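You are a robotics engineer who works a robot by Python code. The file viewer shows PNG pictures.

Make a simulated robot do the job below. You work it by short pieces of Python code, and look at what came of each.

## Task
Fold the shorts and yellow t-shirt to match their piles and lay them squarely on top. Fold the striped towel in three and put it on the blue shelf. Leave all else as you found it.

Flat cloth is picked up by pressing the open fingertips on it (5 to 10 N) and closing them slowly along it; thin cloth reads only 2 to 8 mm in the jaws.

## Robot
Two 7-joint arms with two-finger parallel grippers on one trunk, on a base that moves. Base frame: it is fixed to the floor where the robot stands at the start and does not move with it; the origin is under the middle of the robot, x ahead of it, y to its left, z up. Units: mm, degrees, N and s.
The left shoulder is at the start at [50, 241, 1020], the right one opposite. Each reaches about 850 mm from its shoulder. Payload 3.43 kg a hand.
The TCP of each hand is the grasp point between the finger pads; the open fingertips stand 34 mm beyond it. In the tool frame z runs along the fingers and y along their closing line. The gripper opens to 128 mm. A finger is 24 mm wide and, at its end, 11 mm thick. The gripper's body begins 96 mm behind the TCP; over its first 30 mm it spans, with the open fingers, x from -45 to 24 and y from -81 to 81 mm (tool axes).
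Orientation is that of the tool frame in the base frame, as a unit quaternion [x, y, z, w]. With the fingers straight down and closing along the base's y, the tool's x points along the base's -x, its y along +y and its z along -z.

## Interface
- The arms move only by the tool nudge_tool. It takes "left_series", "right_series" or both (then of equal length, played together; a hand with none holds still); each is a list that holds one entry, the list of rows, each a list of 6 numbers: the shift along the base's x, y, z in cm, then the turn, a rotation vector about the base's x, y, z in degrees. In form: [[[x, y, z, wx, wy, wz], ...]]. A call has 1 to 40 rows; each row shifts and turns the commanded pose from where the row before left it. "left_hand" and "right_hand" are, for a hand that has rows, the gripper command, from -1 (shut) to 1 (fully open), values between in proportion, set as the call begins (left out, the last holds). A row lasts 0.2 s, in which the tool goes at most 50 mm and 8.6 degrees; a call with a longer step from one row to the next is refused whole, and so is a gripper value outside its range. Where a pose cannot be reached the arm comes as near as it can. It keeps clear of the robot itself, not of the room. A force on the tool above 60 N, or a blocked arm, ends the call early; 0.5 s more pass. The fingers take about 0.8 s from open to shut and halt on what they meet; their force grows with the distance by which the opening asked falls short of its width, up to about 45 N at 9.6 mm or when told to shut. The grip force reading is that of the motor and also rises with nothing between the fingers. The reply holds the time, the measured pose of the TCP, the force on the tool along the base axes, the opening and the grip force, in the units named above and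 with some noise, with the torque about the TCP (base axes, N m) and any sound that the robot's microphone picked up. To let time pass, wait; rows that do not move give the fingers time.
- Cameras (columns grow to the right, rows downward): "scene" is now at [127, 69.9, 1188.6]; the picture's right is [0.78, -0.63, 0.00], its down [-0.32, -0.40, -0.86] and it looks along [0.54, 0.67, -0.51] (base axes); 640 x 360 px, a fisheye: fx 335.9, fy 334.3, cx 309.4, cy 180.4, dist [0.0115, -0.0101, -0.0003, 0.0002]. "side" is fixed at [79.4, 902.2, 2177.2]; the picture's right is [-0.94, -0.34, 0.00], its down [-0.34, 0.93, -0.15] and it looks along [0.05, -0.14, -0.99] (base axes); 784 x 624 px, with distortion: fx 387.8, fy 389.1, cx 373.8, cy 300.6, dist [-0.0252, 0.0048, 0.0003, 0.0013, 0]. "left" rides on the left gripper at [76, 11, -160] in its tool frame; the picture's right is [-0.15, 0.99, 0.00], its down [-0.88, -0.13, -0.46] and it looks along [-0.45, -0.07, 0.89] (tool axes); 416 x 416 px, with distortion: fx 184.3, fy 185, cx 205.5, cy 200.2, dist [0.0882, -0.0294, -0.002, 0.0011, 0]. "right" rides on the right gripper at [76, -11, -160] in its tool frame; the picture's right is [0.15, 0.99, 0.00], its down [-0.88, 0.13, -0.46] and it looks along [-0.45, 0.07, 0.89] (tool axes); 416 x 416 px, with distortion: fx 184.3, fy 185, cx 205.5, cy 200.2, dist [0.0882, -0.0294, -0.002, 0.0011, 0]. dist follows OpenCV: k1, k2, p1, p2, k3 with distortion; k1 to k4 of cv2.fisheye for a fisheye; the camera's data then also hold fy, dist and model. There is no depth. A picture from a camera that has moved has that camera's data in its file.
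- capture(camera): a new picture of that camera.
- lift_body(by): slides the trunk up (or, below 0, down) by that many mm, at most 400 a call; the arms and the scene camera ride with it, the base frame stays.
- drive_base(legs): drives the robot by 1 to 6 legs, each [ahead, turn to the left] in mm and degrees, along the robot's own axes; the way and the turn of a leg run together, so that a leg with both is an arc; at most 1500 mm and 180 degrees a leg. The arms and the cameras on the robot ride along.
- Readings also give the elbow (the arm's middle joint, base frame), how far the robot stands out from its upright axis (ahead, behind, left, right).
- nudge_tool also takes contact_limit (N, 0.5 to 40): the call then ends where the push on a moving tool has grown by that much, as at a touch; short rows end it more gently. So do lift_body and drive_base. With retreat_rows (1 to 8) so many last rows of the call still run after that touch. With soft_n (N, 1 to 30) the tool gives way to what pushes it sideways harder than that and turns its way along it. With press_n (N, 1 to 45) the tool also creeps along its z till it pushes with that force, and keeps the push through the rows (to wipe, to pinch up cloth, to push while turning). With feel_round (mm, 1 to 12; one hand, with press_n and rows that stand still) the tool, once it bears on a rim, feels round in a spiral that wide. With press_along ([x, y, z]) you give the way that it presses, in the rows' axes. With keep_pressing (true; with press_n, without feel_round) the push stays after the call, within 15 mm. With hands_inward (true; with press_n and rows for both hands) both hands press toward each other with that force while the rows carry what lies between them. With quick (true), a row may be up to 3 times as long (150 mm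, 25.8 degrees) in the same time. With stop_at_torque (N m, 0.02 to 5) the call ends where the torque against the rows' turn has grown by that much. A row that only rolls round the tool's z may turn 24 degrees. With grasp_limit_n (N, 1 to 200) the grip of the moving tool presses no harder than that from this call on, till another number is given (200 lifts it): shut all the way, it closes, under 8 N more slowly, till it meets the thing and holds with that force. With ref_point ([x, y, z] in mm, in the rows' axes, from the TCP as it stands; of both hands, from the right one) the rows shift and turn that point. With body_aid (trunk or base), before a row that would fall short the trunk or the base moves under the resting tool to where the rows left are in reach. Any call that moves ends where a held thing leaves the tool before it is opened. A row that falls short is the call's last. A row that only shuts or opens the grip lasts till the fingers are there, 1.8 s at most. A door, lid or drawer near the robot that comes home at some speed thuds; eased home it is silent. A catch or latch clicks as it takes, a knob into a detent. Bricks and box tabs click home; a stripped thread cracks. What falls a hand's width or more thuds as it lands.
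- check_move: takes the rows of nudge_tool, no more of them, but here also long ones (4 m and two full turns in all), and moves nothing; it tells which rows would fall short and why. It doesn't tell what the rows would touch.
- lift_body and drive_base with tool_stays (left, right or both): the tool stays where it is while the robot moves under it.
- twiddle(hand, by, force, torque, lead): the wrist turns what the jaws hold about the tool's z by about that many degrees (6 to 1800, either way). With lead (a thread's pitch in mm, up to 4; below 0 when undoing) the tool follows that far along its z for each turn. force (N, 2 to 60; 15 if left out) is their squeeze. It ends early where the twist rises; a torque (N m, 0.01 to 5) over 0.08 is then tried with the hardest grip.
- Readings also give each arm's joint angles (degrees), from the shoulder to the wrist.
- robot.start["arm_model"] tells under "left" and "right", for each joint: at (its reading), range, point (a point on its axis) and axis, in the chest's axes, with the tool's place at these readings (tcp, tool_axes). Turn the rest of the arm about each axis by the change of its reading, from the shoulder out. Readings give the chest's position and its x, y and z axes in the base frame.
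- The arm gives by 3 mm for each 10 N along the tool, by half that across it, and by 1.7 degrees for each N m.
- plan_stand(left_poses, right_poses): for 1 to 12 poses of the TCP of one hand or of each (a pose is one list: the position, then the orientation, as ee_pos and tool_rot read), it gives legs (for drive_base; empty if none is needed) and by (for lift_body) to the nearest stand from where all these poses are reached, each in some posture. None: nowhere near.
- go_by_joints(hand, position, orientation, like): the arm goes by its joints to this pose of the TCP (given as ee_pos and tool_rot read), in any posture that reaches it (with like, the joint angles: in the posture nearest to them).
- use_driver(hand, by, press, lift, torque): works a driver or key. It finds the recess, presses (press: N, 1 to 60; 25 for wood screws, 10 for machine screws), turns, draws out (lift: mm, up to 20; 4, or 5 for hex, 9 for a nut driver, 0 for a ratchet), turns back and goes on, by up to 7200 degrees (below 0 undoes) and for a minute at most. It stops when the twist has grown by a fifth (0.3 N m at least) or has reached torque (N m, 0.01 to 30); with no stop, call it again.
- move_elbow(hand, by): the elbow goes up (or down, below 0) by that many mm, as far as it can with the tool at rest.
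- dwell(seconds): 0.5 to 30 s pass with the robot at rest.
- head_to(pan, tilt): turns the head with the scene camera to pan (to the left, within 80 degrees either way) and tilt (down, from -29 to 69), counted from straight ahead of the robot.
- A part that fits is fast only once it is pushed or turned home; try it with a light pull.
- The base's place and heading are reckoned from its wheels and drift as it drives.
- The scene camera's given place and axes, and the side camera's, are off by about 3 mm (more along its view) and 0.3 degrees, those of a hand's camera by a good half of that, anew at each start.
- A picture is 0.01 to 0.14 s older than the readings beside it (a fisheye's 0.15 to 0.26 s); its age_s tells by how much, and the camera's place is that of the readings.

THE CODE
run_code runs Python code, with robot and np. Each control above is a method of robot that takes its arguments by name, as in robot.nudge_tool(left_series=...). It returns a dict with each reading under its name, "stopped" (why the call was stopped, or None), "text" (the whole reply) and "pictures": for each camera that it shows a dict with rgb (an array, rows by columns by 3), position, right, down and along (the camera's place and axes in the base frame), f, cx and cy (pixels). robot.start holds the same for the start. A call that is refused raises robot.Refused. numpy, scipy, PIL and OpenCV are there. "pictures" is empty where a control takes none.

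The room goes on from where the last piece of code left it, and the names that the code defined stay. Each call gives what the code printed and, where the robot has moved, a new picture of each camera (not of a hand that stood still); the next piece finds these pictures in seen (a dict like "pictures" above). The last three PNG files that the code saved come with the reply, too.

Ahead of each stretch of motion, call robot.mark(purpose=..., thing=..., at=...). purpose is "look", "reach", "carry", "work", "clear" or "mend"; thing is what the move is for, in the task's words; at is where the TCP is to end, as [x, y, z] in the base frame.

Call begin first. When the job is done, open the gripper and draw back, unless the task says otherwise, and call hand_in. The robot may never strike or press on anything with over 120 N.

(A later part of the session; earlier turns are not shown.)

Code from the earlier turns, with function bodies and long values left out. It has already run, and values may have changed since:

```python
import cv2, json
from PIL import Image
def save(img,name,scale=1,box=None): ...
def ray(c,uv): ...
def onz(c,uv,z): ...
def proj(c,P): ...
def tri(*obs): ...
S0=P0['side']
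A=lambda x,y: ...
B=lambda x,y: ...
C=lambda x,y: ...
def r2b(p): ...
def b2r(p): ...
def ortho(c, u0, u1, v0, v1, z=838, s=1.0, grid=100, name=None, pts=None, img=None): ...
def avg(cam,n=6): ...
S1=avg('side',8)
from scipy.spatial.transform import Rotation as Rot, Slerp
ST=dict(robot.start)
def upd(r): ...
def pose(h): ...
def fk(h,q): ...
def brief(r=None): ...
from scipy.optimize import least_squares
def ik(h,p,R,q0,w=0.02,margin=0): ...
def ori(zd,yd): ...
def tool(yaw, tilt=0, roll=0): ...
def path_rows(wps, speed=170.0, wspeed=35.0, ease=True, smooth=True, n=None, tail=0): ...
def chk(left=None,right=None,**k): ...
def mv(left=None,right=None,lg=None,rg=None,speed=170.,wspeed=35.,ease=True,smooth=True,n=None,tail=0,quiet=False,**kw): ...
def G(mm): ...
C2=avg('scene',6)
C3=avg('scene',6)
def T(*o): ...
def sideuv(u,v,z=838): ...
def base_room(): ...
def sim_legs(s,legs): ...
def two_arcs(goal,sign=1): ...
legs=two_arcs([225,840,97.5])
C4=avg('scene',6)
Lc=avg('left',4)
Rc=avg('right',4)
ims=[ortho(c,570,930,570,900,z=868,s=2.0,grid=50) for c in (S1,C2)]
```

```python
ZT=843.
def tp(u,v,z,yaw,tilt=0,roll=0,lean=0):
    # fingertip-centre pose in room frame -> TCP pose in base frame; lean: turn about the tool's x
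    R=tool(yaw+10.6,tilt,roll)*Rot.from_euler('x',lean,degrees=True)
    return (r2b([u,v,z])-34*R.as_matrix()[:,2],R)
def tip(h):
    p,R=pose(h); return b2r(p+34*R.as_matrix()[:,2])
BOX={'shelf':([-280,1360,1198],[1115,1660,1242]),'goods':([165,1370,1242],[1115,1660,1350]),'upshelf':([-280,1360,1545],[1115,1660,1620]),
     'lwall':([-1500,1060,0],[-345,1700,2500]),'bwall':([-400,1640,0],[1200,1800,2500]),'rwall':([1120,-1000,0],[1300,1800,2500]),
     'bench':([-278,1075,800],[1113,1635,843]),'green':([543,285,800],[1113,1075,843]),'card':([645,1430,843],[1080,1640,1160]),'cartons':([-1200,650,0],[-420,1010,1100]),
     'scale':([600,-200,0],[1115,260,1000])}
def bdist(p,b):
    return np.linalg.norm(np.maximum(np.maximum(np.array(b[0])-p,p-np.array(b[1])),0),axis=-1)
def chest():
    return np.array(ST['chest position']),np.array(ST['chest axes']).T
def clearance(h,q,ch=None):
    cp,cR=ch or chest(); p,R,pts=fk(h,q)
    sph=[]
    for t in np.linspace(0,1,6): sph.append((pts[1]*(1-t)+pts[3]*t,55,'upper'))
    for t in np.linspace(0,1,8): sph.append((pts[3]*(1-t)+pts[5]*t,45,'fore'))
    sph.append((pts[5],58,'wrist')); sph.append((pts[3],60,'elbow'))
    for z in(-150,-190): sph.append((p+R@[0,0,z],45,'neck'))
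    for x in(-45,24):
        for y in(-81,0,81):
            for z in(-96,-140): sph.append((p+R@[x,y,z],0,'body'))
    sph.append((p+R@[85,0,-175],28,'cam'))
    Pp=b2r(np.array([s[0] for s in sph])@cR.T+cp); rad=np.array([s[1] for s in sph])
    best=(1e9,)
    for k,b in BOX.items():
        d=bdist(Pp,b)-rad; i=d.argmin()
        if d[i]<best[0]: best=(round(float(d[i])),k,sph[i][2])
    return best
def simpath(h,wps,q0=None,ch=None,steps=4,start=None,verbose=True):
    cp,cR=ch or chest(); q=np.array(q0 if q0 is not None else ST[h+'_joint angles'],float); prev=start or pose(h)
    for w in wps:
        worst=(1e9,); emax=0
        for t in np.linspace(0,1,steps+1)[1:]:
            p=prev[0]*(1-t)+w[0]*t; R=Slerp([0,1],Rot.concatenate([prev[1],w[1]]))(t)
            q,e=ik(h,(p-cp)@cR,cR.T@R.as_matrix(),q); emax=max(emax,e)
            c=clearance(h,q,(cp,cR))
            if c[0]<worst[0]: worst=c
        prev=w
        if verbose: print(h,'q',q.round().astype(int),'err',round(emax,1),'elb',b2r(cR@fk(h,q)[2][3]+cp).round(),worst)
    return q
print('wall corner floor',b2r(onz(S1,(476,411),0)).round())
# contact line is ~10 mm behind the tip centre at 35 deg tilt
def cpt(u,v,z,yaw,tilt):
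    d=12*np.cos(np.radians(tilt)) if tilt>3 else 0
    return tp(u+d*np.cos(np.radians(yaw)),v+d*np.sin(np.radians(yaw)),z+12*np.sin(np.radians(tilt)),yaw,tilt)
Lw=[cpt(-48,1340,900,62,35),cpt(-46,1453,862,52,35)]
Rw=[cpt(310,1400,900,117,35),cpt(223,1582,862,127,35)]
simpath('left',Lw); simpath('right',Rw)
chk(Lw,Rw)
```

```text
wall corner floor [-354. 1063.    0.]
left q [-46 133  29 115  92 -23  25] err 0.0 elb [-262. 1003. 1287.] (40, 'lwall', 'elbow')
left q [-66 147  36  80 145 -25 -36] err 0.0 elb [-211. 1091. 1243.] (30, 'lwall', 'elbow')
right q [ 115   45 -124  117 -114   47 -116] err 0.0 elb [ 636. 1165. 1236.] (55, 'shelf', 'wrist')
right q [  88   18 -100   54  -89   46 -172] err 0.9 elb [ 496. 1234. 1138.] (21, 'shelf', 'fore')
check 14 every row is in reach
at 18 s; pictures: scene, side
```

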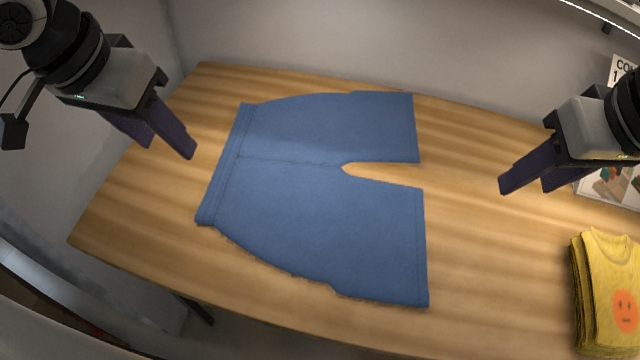

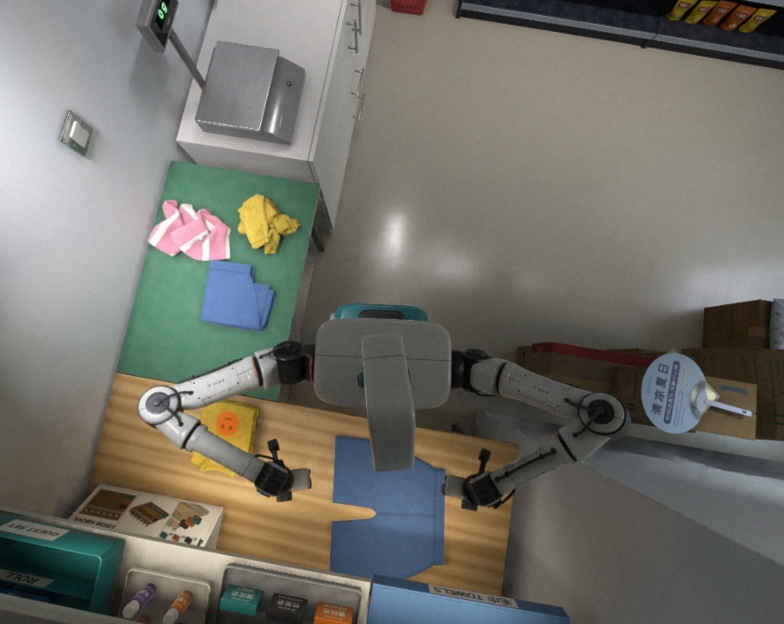

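```python
def dv(a): return np.array([np.cos(np.radians(a)),np.sin(np.radians(a))])
e1=dv(7.25); e2=dv(97.25); c0=np.array([152,1365.])
gap=50
cornR=np.array([262,1620.]); cornL=np.array([-88,1486.])
aR=7.25+28; aL=7.25+135
outR=cornR-13*e1-17*e2; outL=cornL+13*e1-13*e2
pR=outR-(gap/2+5.5)*dv(aR); pL=outL-(gap/2+5.5)*dv(aL)
qR=pR-(gap/2-3)*dv(aR); qL=pL-(gap/2-3)*dv(aL)
dR=(qR-c0)@e2; dL=(qL-c0)@e2
print(pR,pL,qR,qL,dR,dL)
Lw=[cpt(-48,1340,900,62,35),cpt(*pL,862,aL-90,35)]
Rw=[cpt(310,1400,900,117,35),cpt(*pR,862,aR+90,35)]
FR=[];FL=[]
for f,hh,yl,tl,yr,tr in[(0.92,0.12,52,38,125,40),(0.6,0.32,45,42,125,47),(0.25,0.55,30,40,128,47),(-0.15,0.65,10,35,135,40),(-0.6,0.5,-15,25,148,28),(-0.9,0.25,-32,15,158,18),(-1,0.0,-38,10,162,12)]:
    FR.append(cpt(*(qR-(1-f)*dR*e2),852+hh*dR+(14 if f<0 else 0),yr,tr)); FL.append(cpt(*(qL-(1-f)*dL*e2),852+hh*dL+(14 if f<0 else 0),yl,tl))
simpath('left',Lw+FL); simpath('right',Rw+FR)
def chkw(left=None,right=None):
    a={}
    for h,w in(('left',left),('right',right)):
        if w is None: continue
        P=[pose(h)]+w
        a[h+'_series']=[[np.r_[(P[i+1][0]-P[i][0])/10,np.degrees((P[i+1][1]*P[i][1].inv()).as_rotvec())].tolist() for i in range(len(w))]]
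    t=robot.check_move(**a)['text']; print(t); return t
chkw(Lw+FL,Rw+FR)
```

```text
[ 226.3417507  1583.89240096] [ -49.34731706 1456.07189521] [ 208.37563648 1571.19520678] [ -31.95214643 1442.60311505] 197.43211851712672 100.19724549155102
left q [-46 133  29 115  92 -23  25] err 0.0 elb [-262. 1003. 1287.] (40, 'lwall', 'elbow')
left q [-66 147  36  80 146 -26 -36] err 1.4 elb [-211. 1091. 1243.] (30, 'lwall', 'elbow')
left q [-63 145  33  89 144 -18 -34] err 0.0 elb [-218. 1080. 1254.] (54, 'shelf', 'wrist')
left q [-62 135  38  95 142 -21 -43] err 0.0 elb [-255. 1045. 1244.] (31, 'lwall', 'elbow')
left q [-62 131  45  94 144 -37 -57] err 0.0 elb [-270. 1028. 1236.] (21, 'lwall', 'elbow')
left q [-61 132  49  90 145 -56 -71] err 0.0 elb [-263. 1034. 1244.] (11, 'shelf', 'wrist')
left q [-61 138  50  91 139 -66 -84] err 0.0 elb [-242. 1055. 1256.] (1, 'shelf', 'wrist')
left q [-59 142  48 100 129 -64 -88] err 0.0 elb [-226. 1064. 1270.] (7, 'shelf', 'wrist')
left q [-59 145  46 105 122 -60 -86] err 0.0 elb [-217. 1071. 1273.] (35, 'shelf', 'wrist')
right q [ 115   45 -124  117 -114   47 -116] err 0.0 elb [ 636. 1165. 1236.] (55, 'shelf', 'wrist')
right q [  92   17 -109   54  -83   42 -170] err 0.0 elb [ 491. 1235. 1156.] (21, 'shelf', 'fore')
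right q [  97   22 -114   70  -95   35 -151] err 0.0 elb [ 519. 1229. 1177.] (29, 'shelf', 'fore')
right q [ 102   35 -113   97 -122   37 -124] err 0.0 elb [ 583. 1206. 1195.] (28, 'shelf', 'fore')
right q [ 109   42 -112  114 -121   43 -122] err 0.0 elb [ 621. 1180. 1221.] (28, 'shelf', 'wrist')
right q [ 118   47 -110  123 -102   50 -133] err 0.0 elb [ 642. 1155. 1250.] (34, 'shelf', 'body')
right q [ 119   46 -109  129  -88   56 -147] err 0.0 elb [ 641. 1153. 1255.] (41, 'shelf', 'body')
right q [ 116   40 -111  133  -87   58 -150] err 0.0 elb [ 613. 1174. 1254.] (87, 'shelf', 'body')
right q [ 112   33 -115  132  -91   58 -149] err 0.0 elb [ 579. 1197. 1241.] (103, 'shelf', 'elbow')
every row is in reach
at 18 s; pictures: scene, side
```

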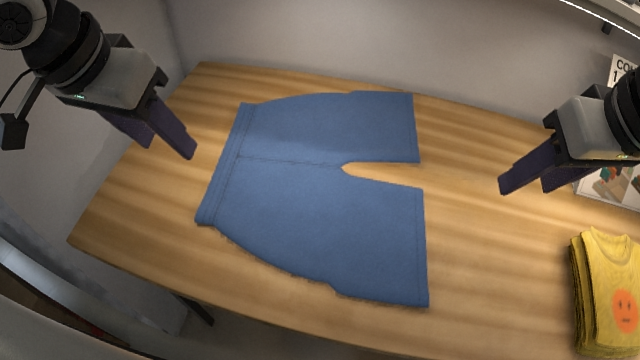

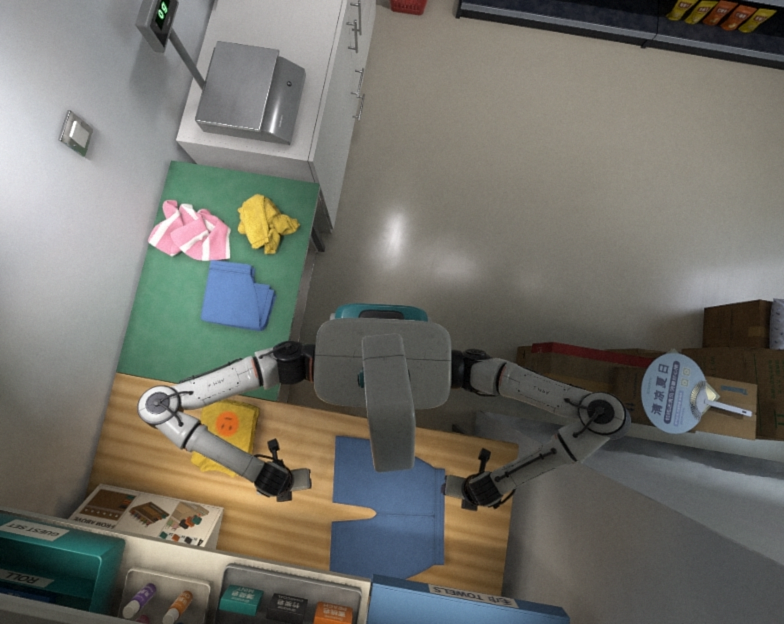

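```python
robot.mark(purpose='reach',thing='shorts',at=Rw[1][0].round().tolist())
mv(Lw[0],Rw[0],lg=G(gap),rg=G(gap))
for h in('left','right'): print(clearance(h,ST[h+'_joint angles']))
simpath('left',Lw[1:]); simpath('right',Rw[1:])
```

```text
left room [ -52.4 1331.5  934.4] tip [ -43.3 1348.6  906.5] z [ 0.27  0.5  -0.82] y [-0.88  0.47 -0.  ] F [-1.5, 0.5, 0.7] gap 49.7 gf 0.1 
    q [-46.3, 132.8, 29.0, 115.0, 91.7, -23.4, 24.8] elb [-262. 1003. 1287.]
right room [ 314.1 1391.2  934.4] tip [ 305.2 1408.4  906.4] z [-0.26  0.51 -0.82] y [-0.89 -0.46  0.  ] F [-0.2, -3.0, 2.7] gap 50.0 gf 0.1 
    q [114.9, 44.8, -124.3, 116.3, -113.9, 47.1, -116.9] elb [ 635. 1165. 1237.]
base room [224.5 846. ] hd 97.2 chest z 1149.4 out [570.0, 280.0, 540.0, 520.0] stopped None t 19.8
(41, 'lwall', 'elbow')
(55, 'shelf', 'wrist')
left q [-66 147  36  80 146 -26 -36] err 1.3 elb [-211. 1091. 1243.] (30, 'lwall', 'elbow')
right q [  92   17 -109   54  -83   42 -170] err 0.0 elb [ 491. 1235. 1156.] (21, 'shelf', 'fore')
at 20 s; pictures: scene, right, left, side
```

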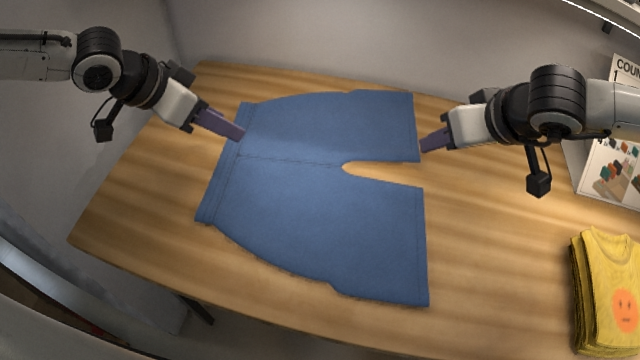

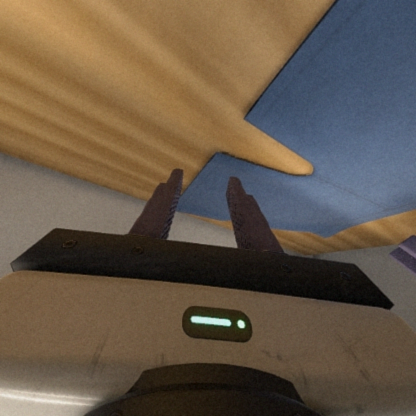

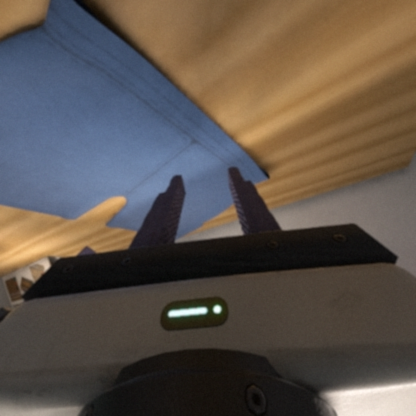

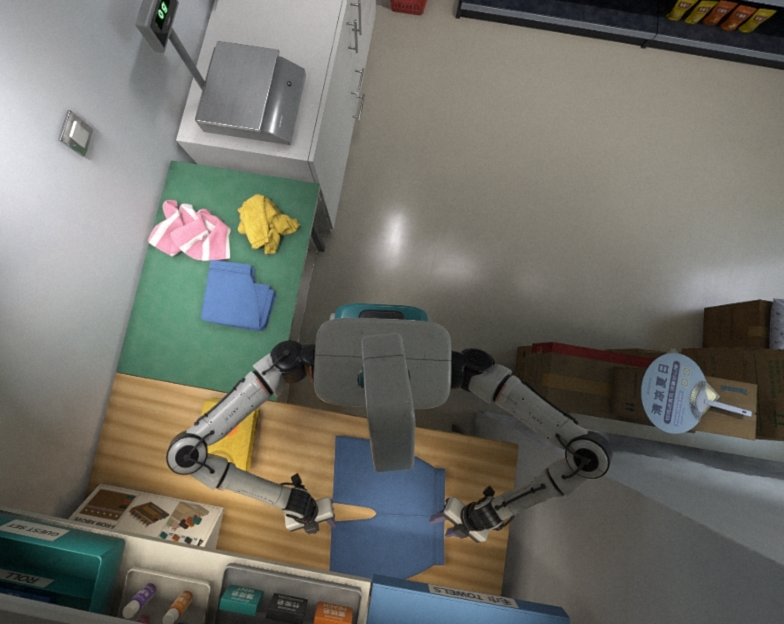

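```python
mv(cpt(*pL,860,aL-90,35),cpt(*pR,860,aR+90,35))
def look(cams=('scene','left','right'),n=3):
    global V_
    V_={c:avg(c,n) for c in cams}; return V_
look()
a=cv2.resize(V_['left']['rgb'][80:280,100:320],None,fx=3.5,fy=3.5,interpolation=cv2.INTER_CUBIC)
b=cv2.resize(V_['right']['rgb'][80:280,100:320],None,fx=3.5,fy=3.5,interpolation=cv2.INTER_CUBIC)
Image.fromarray(np.hstack([a,b])).save('a.png')
a=ortho(V_['left'],-150,50,1370,1550,z=848,s=3.5,grid=50,pts=[outL,2*pL-outL])
b=ortho(V_['right'],120,320,1490,1670,z=848,s=3.5,grid=50,pts=[outR,2*pR-outR])
Image.fromarray(np.hstack([a,b])).save('b.png')
```

```text
left room [ -55.7 1448.1  895.6] tip [ -43.8 1463.6  867.8] z [ 0.35  0.46 -0.82] y [-0.79  0.61  0.  ] F [-0.8, -1.5, 0.2] gap 49.7 gf 0.0 
    q [-66.6, 146.7, 36.7, 79.6, 144.4, -25.5, -35.7] elb [-212. 1092. 1241.]
right room [ 231.7 1575.6  894.8] tip [ 220.4 1591.6  867. ] z [-0.33  0.47 -0.82] y [-0.82 -0.58 -0.  ] F [-0.7, -0.9, -0.1] gap 50.0 gf 0.1 
    q [93.4, 16.9, -112.1, 54.1, -80.6, 40.1, -169.9] elb [ 491. 1235. 1160.]
base room [224.5 846. ] hd 97.2 chest z 1149.9 out [760.0, 280.0, 470.0, 390.0] stopped None t 22.2
at 22 s; pictures: scene, right, left, side, a.png, b.png
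```

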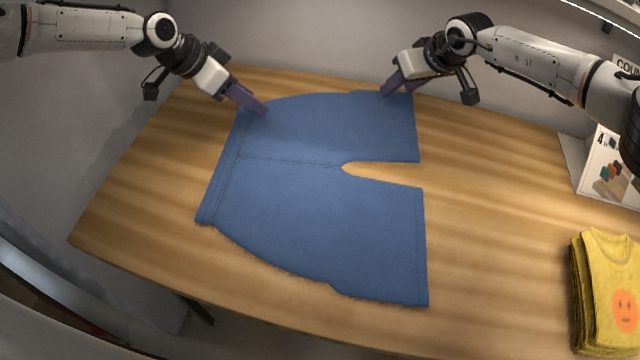

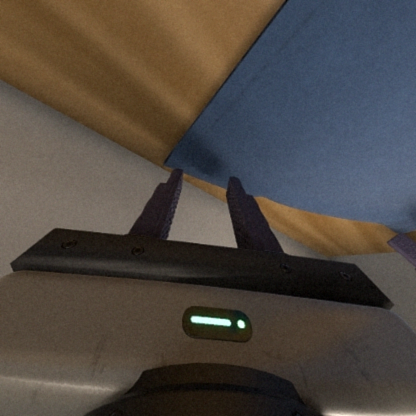

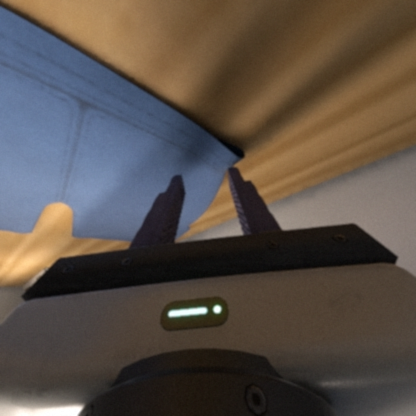

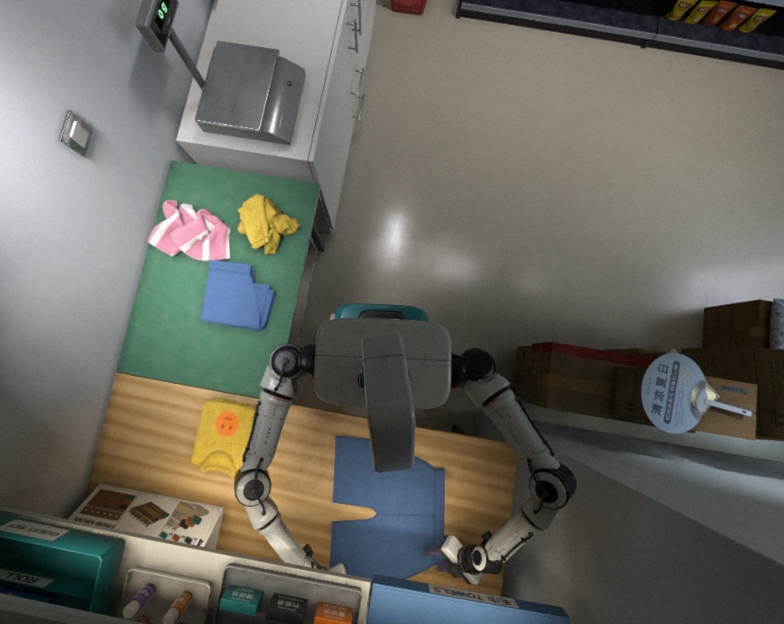

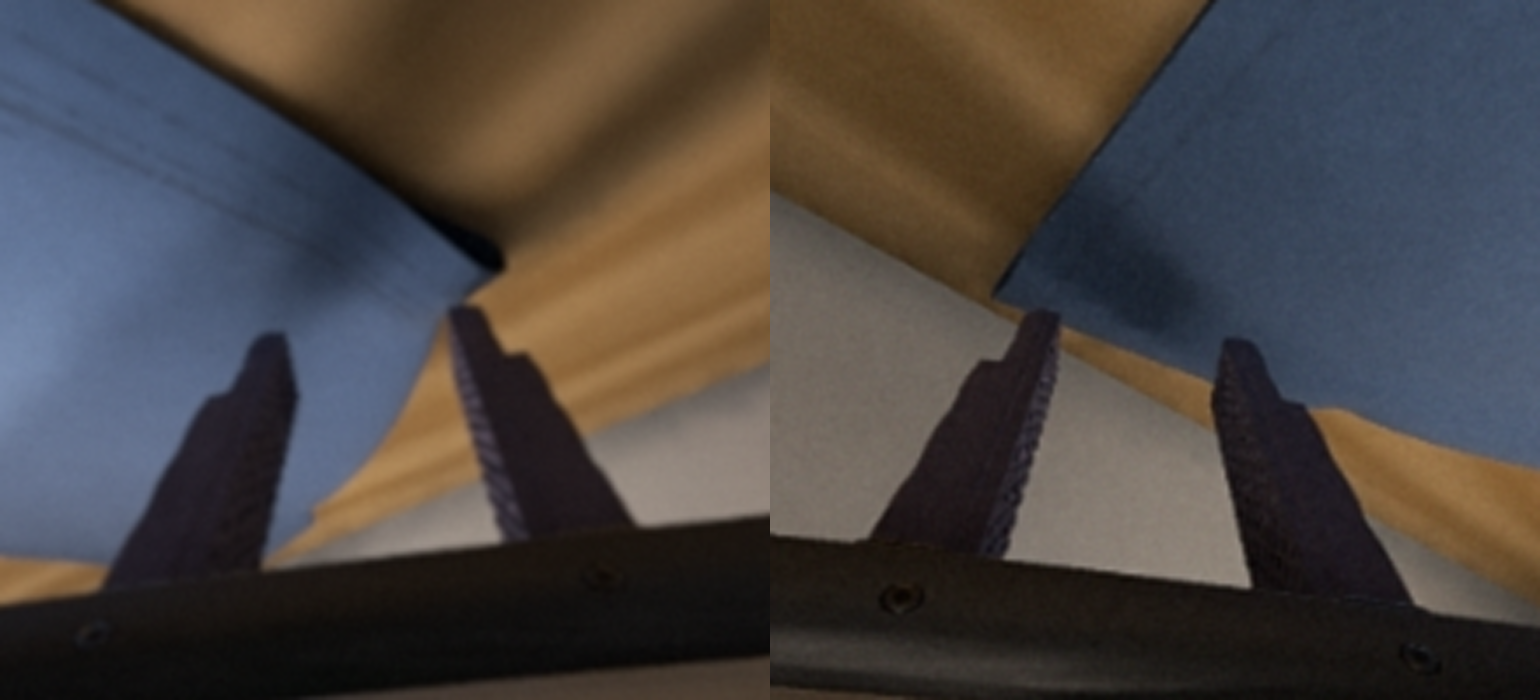

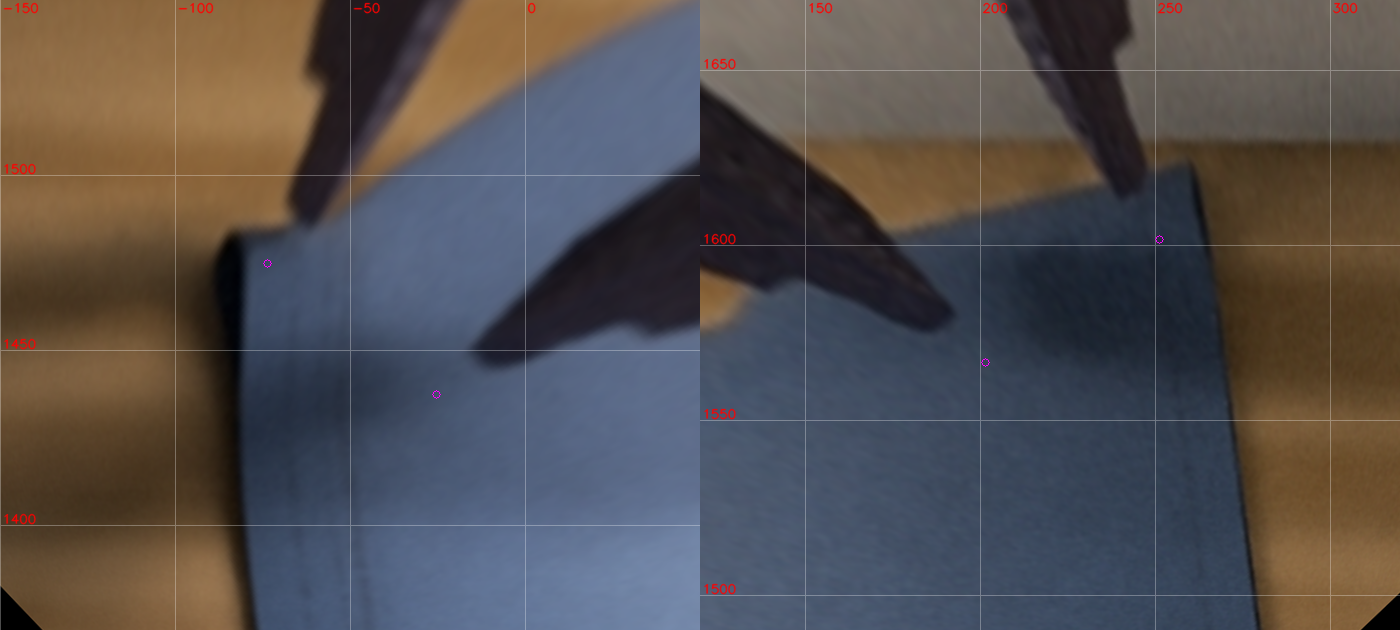

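```python
robot.mark(purpose='work',thing='shorts',at=cpt(*pR,845,aR+90,35)[0].round().tolist())
rows=[[0,0,-0.4,0,0,0]]*2+[[0]*6]*6
r=upd(robot.nudge_tool(left_series=[rows],right_series=[rows],press_n=7,press_along=[0,0,-1]))
print(r['text']); brief()
def hands(name='a.png',n=3,extra=()):
    look(('left','right')+tuple(extra),n)
    a=cv2.resize(V_['left']['rgb'][60:270,95:325],None,fx=3.4,fy=3.4,interpolation=cv2.INTER_CUBIC)
    b=cv2.resize(V_['right']['rgb'][60:270,95:325],None,fx=3.4,fy=3.4,interpolation=cv2.INTER_CUBIC)
    Image.fromarray(np.hstack([a,b])).save(name)
hands()
```

```text
clock: 22.8
left_ee_pos: [-321.4, 1411.7, 893.6]
left_tool_rot: [-0.497, 0.813, 0.159, 0.257]
left_contact_force: [-0.6, -1.0, 0.1]
left_wrist_torque: [0.16, -0.09, 0.06]
left_finger_gap: 49.7
left_grip_force: 0.1
left_joint angles: [-66.7, 146.5, 36.7, 79.9, 144.1, -25.2, -35.7]
left_elbow: [-410.0, 1033.0, 1240.0]
left hand out of reach, approached as far as the arm can: row 1 (row 1: joint 1, 2 at its end (1 is at the shoulder); short by 2.0 mm and 0.0 degrees)
right_ee_pos: [-61.8, 1591.9, 887.5]
right_tool_rot: [0.883, -0.358, -0.282, -0.114]
right_contact_force: [-1.7, -0.7, 1.8]
right_wrist_torque: [0.01, -0.32, -0.16]
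right_finger_gap: 50.0
right_grip_force: 0.1
right_joint angles: [92.6, 16.8, -112.2, 53.7, -80.9, 39.3, -170.0]
right_elbow: [254.0, 1304.0, 1156.0]
left joints allow a turn about the tool's z of: [130.0, -210.0]
right joints allow a turn about the tool's z of: [360.0, 0.0]
trunk travel left (down, up): [-321.0, 80.0]
robot x, y, heading: [65.0, 872.9, 107.8]
stands out: [770.0, 280.0, 480.0, 380.0]
chest position: [65.2, 872.3, 1149.9]
chest axes: [[-0.3089, 0.9511, 0.0], [-0.9511, -0.3089, 0.0], [0.0, 0.0001, 1.0]]
head pan, tilt: [8.1, 52.0]
left room [ -56.2 1446.7  893.6] tip [ -44.3 1462.3  865.8] z [ 0.35  0.46 -0.82] y [-0.79  0.61  0.  ] F [-0.6, -1.0, 0.1] gap 49.7 gf 0.1 
    q [-66.7, 146.5, 36.7, 79.9, 144.1, -25.2, -35.7] elb [-213. 1091. 1240.]
right room [ 232.1 1576.1  887.5] tip [ 220.7 1592.2  859.8] z [-0.33  0.47 -0.82] y [-0.82 -0.58  0.  ] F [-1.7, -0.7, 1.8] gap 50.0 gf 0.1 
    q [92.6, 16.8, -112.2, 53.7, -80.9, 39.3, -170.0] elb [ 490. 1235. 1156.]
base room [224.5 846. ] hd 97.2 chest z 1149.9 out [770.0, 280.0, 480.0, 380.0] stopped None t 22.8
at 23 s; pictures: scene, right, side, a.png
```

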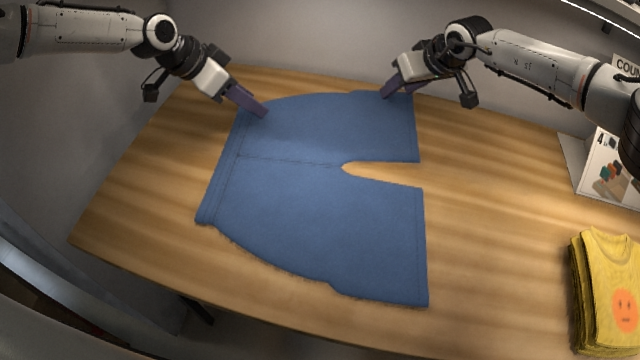

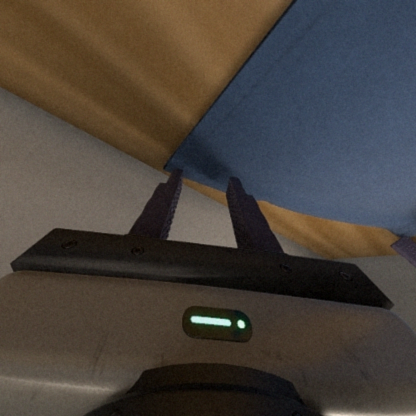

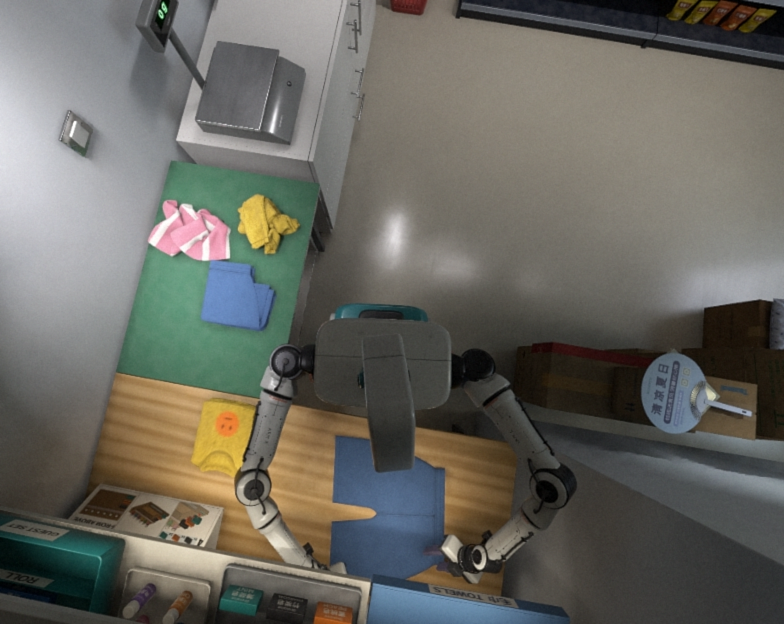

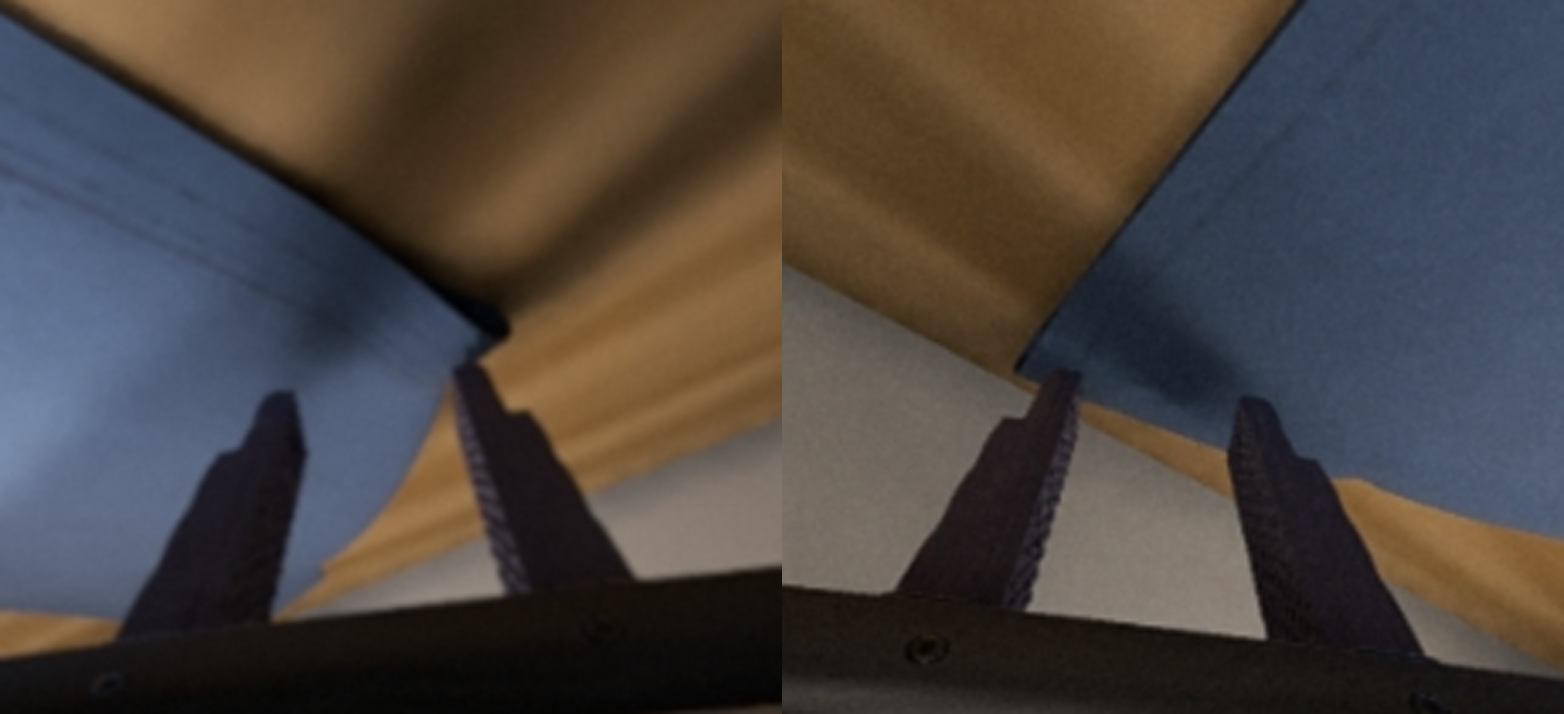

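```python
aR=7.25+24
pR=outR-(gap/2+5.5)*dv(aR); qR=pR-(gap/2-3)*dv(aR); dR=(qR-c0)@e2
tl=42
simpath('left',[cpt(*pL,850,aL-90,tl),cpt(*pL,840,aL-90,tl)]); simpath('right',[cpt(*pR,850,aR+90,35),cpt(*pR,840,aR+90,35)])
mv(cpt(*pL,850,aL-90,tl),cpt(*pR,849,aR+90,35),quiet=True)
rows=[[0]*6]*7
r=upd(robot.nudge_tool(left_series=[rows],right_series=[rows],press_n=7,press_along=[0,0,-1]))
def odd(r):
    for l in r['text'].split('\n'):
        if not any(l.startswith(k) for k in('clock','left_','right_','left joints','right joints','trunk travel','robot x','stands out','chest','head pan')): print('>>',l)
odd(r); brief(); hands()
```

```text
left q [-66 145  32  84 164 -16 -56] err 5.4 elb [-221. 1084. 1240.] (63, 'shelf', 'wrist')
left q [-66 145  31  85 164 -14 -55] err 11.3 elb [-219. 1086. 1240.] (65, 'lwall', 'elbow')
right q [  93   15 -114   53  -83   39 -163] err 0.0 elb [ 481. 1236. 1159.] (33, 'bwall', 'body')
right q [  92   15 -115   53  -83   38 -163] err 0.0 elb [ 480. 1236. 1153.] (35, 'shelf', 'fore')
>> left hand out of reach, approached as far as the arm can: row 1 (row 1: joint 1, 2, 5 at its end (1 is at the shoulder); short by 0.0 mm and 0.0 degrees)
left room [ -57.  1444.4  883.5] tip [ -43.3 1461.8  857.7] z [ 0.4   0.51 -0.76] y [-0.79  0.62 -0.  ] F [-0.8, -0.6, -0.7] gap 49.7 gf 0.1 
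    q [-67.4, 145.1, 33.3, 82.3, 160.6, -17.9, -52.7] elb [-220. 1087. 1235.]
right room [ 230.3 1577.1  882.4] tip [ 220.4 1593.9  854.5] z [-0.29  0.49 -0.82] y [-0.86 -0.52 -0.01] F [-0.3, -1.2, 1.3] gap 50.0 gf 0.1 
    q [93.1, 15.0, -114.7, 53.4, -83.5, 39.1, -162.4] elb [ 481. 1236. 1159.]
base room [224.5 846. ] hd 97.2 chest z 1150.4 out [770.0, 280.0, 480.0, 380.0] stopped None t 24.1
at 24 s; pictures: scene, right, left, side, a.png
```

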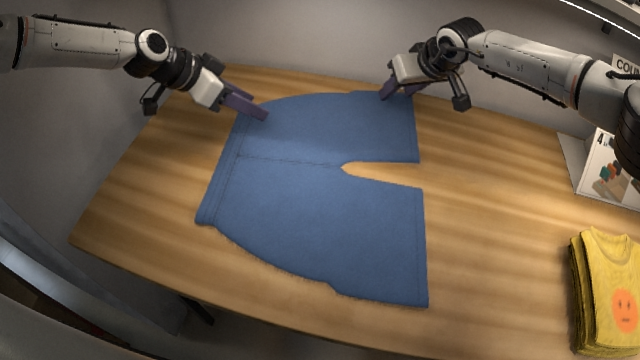

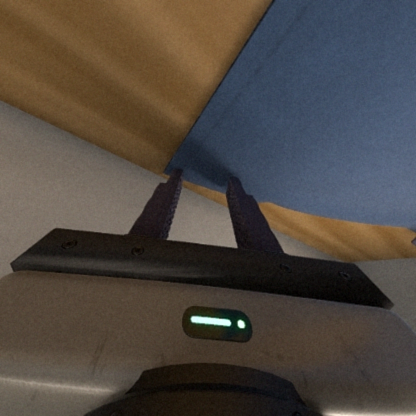

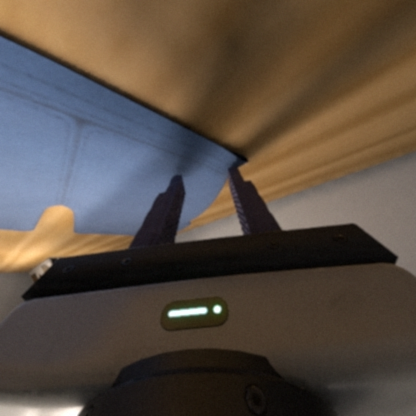

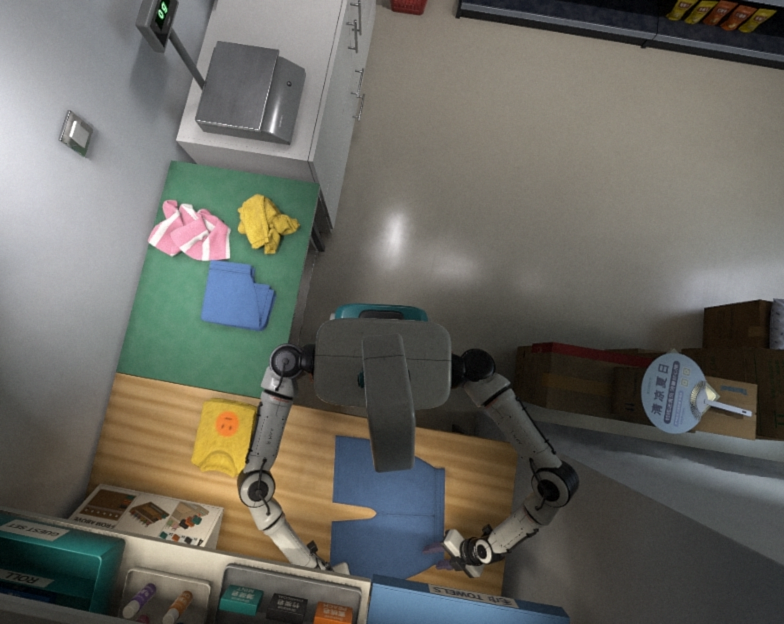

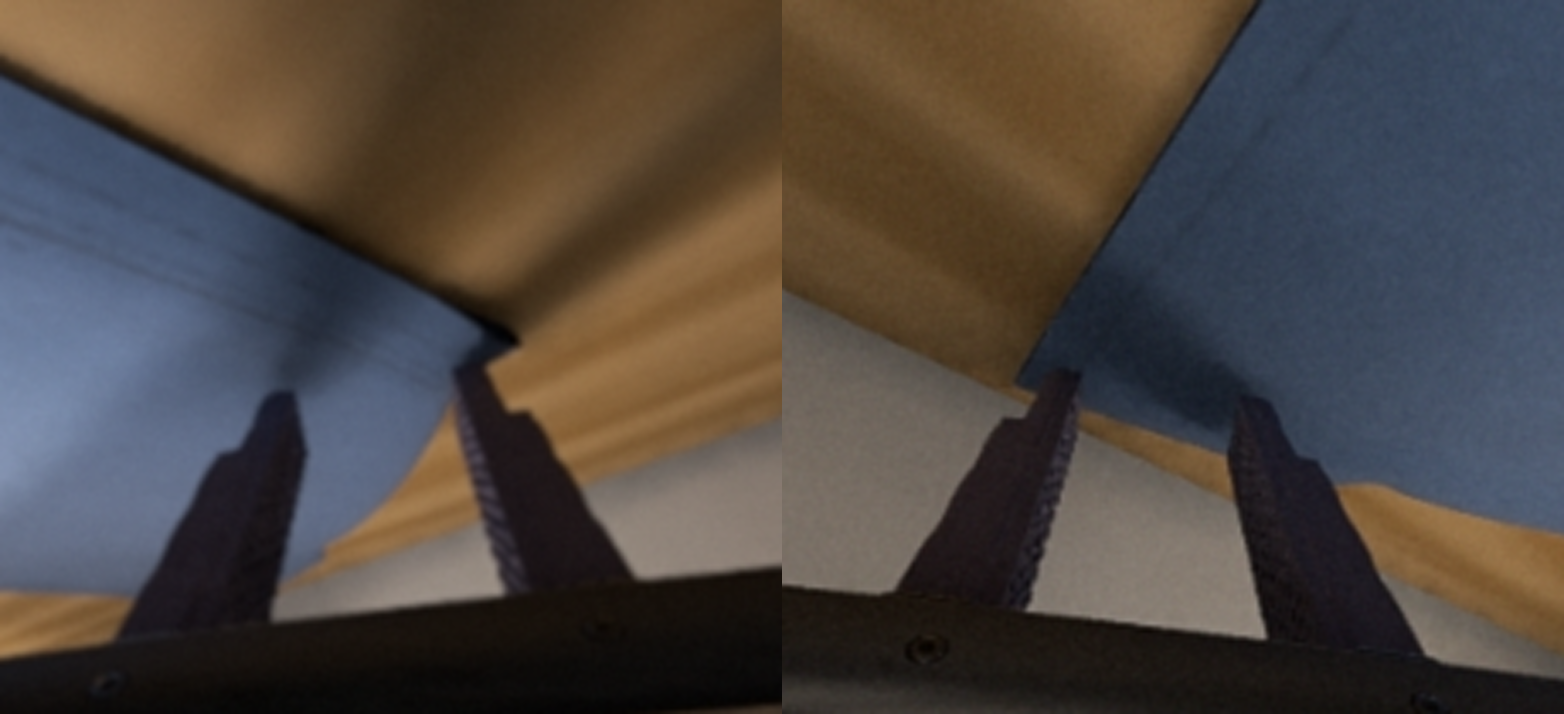

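```python
def foldA(qL,qR,dL,dR):
    FR=[];FL=[]
    for f,hh,yl,tl,rl,yr,tr,rr in[(0.92,0.12,53,40,3,121,39,0),(0.6,0.32,56,42,15,121,47,0),(0.25,0.55,60,42,30,121,47,-4),(-0.15,0.65,62,38,45,121,40,-12),(-0.6,0.5,62,32,62,121,30,-26),(-0.9,0.25,62,27,74,121,23,-36),(-1,0.0,62,25,78,121,20,-40)]:
        FR.append(tp(*(qR-(1-f)*dR*e2+6*dv(yr)),853+hh*dR+(12 if f<0 else 0),yr,tr,rr)); FL.append(tp(*(qL-(1-f)*dL*e2+6*dv(yl)),853+hh*dL+(12 if f<0 else 0),yl,tl,rl))
    return FL,FR
FL,FR=foldA(qL,qR,dL,dR)
for dz in(-50,-90):
    cp,cR=chest(); ch=(cp+[0,0,dz],cR); print(dz)
    simpath('left',[pose('left'),cpt(*pL,840,aL-90,38)]+FL,ch=ch); simpath('right',[pose('right'),cpt(*pR,840,aR+90,35)]+FR,ch=ch)
```

```text
-50
left q [-60 146  31  84 161 -22 -49] err 0.0 elb [-217. 1074. 1218.] (68, 'lwall', 'elbow')
left q [-61 147  32  82 156 -24 -44] err 0.0 elb [-211. 1082. 1214.] (71, 'lwall', 'elbow')
left q [-55 146  28  92 154 -18 -43] err 0.0 elb [-215. 1064. 1237.] (70, 'lwall', 'elbow')
left q [-46 144  23 104 149 -10 -46] err 0.0 elb [-220. 1036. 1265.] (67, 'lwall', 'elbow')
left q [-35 147  16 114 136  -5 -40] err 0.0 elb [-206. 1009. 1304.] (72, 'lwall', 'elbow')
left q [-26 147  15 121 121 -12 -34] err 0.0 elb [-201.  976. 1327.] (89, 'shelf', 'body')
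left q [-24 147  16 127 114 -17 -42] err 0.0 elb [-200.  965. 1334.] (96, 'shelf', 'body')
left q [-26 147  18 131 106 -21 -45] err 0.0 elb [-200.  972. 1330.] (109, 'lwall', 'elbow')
left q [-30 147  19 132  97 -21 -40] err 0.0 elb [-202.  989. 1320.] (100, 'lwall', 'elbow')
right q [  98   16 -113   56  -82   44 -163] err 0.0 elb [ 487. 1233. 1135.] (37, 'bwall', 'body')
right q [  97   16 -113   55  -82   43 -163] err 0.0 elb [ 486. 1234. 1130.] (36, 'bwall', 'body')
right q [ 104   20 -117   71  -91   39 -146] err 0.0 elb [ 511. 1225. 1163.] (37, 'shelf', 'fore')
right q [ 111   32 -118   98 -117   39 -118] err 0.0 elb [ 571. 1201. 1190.] (37, 'shelf', 'fore')
right q [ 120   38 -117  115 -116   47 -115] err 0.0 elb [ 602. 1173. 1222.] (39, 'shelf', 'wrist')
right q [ 130   39 -113  124  -99   56 -125] err 0.0 elb [ 612. 1145. 1258.] (42, 'shelf', 'body')
right q [ 134   37 -111  133  -89   62 -133] err 0.0 elb [ 605. 1138. 1273.] (55, 'shelf', 'body')
right q [ 131   33 -112  140  -89   62 -134] err 0.0 elb [ 583. 1151. 1273.] (114, 'shelf', 'body')
right q [ 126   29 -117  142  -98   60 -130] err 0.0 elb [ 558. 1174. 1257.] (121, 'bench', 'body')
-90
left q [-54 146  30  85 161 -26 -47] err 0.0 elb [-214. 1064. 1200.] (71, 'lwall', 'elbow')
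left q [-56 147  31  83 156 -28 -42] err 0.0 elb [-209. 1071. 1195.] (74, 'lwall', 'elbow')
left q [-49 146  28  92 154 -22 -40] err 0.0 elb [-214. 1050. 1217.] (71, 'lwall', 'elbow')
left q [-41 144  23 104 148 -16 -43] err 0.0 elb [-220. 1019. 1242.] (70, 'lwall', 'elbow')
left q [-30 146  17 114 143 -12 -45] err 0.0 elb [-206.  987. 1277.] (77, 'lwall', 'elbow')
left q [-21 147  16 120 136 -18 -46] err 0.0 elb [-198.  953. 1300.] (89, 'shelf', 'body')
left q [-17 147  17 126 130 -23 -55] err 0.0 elb [-196.  939. 1306.] (96, 'shelf', 'body')
left q [-19 147  18 129 123 -26 -58] err 0.0 elb [-196.  945. 1304.] (125, 'bench', 'body')
left q [-22 147  19 131 115 -25 -55] err 0.0 elb [-198.  960. 1297.] (104, 'bench', 'body')
right q [ 101   17 -112   56  -80   48 -164] err 0.0 elb [ 489. 1230. 1113.] (37, 'bwall', 'body')
right q [ 101   17 -112   56  -80   47 -164] err 0.0 elb [ 489. 1231. 1109.] (36, 'bwall', 'body')
right q [ 107   21 -115   71  -88   43 -149] err 0.0 elb [ 514. 1221. 1140.] (46, 'bwall', 'body')
right q [ 116   32 -117   98 -109   41 -123] err 0.0 elb [ 573. 1192. 1171.] (42, 'shelf', 'wrist')
right q [ 125   37 -115  113 -107   48 -121] err 0.0 elb [ 602. 1161. 1202.] (39, 'shelf', 'wrist')
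right q [ 135   39 -111  120  -91   58 -131] err 0.0 elb [ 613. 1133. 1232.] (42, 'shelf', 'body')
right q [ 138   38 -108  129  -81   65 -139] err 0.0 elb [ 610. 1124. 1245.] (55, 'shelf', 'body')
right q [ 136   35 -108  137  -80   64 -140] err 0.0 elb [ 594. 1134. 1246.] (114, 'shelf', 'body')
right q [ 131   31 -112  141  -87   61 -136] err 0.0 elb [ 573. 1154. 1236.] (121, 'bench', 'body')
at 24 s; pictures: none, as the robot has not moved
```

```python
r=upd(robot.lift_body(by=-70,tool_stays='both')); odd(r); brief()
if not r['stopped']:
    rows=[[0]*6]*7
    r=upd(robot.nudge_tool(left_series=[rows],right_series=[rows],press_n=7,press_along=[0,0,-1])); odd(r); brief(); hands()
```

```text
left room [ -57.4 1445.7  882.6] tip [ -43.8 1463.2  856.8] z [ 0.4   0.51 -0.76] y [-0.79  0.61 -0.  ] F [-1.3, 0.1, -0.3] gap 49.7 gf 0.0 
    q [-56.6, 146.6, 29.0, 84.1, 164.1, -23.4, -50.5] elb [-212. 1071. 1212.]
right room [ 230.5 1577.1  882.6] tip [ 220.6 1593.8  854.7] z [-0.29  0.49 -0.82] y [-0.86 -0.52 -0.01] F [-0.9, -1.5, 1.5] gap 50.0 gf 0.0 
    q [99.4, 16.6, -111.7, 55.8, -81.6, 46.0, -163.2] elb [ 489. 1232. 1123.]
base room [224.5 846. ] hd 97.2 chest z 1081.0 out [770.0, 280.0, 480.0, 380.0] stopped None t 25.9
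left room [ -57.3 1445.9  876.1] tip [ -43.7 1463.6  850.4] z [ 0.4   0.52 -0.75] y [-0.79  0.61  0.  ] F [-1.5, -2.4, 6.6] gap 49.7 gf 0.1 
    q [-57.9, 146.2, 29.5, 84.2, 163.6, -22.2, -50.8] elb [-213. 1073. 1206.]
right room [ 230.7 1576.8  876.9] tip [ 220.6 1593.7  849.2] z [-0.3   0.5  -0.82] y [-0.86 -0.52 -0.  ] F [0.4, -0.4, 6.3] gap 50.0 gf 0.1 
    q [98.7, 16.6, -111.9, 55.9, -82.2, 44.9, -162.9] elb [ 489. 1232. 1120.]
base room [224.5 846. ] hd 97.2 chest z 1081.1 out [760.0, 280.0, 480.0, 380.0] stopped None t 27.4
at 28 s; pictures: scene, right, left, side, a.png
```

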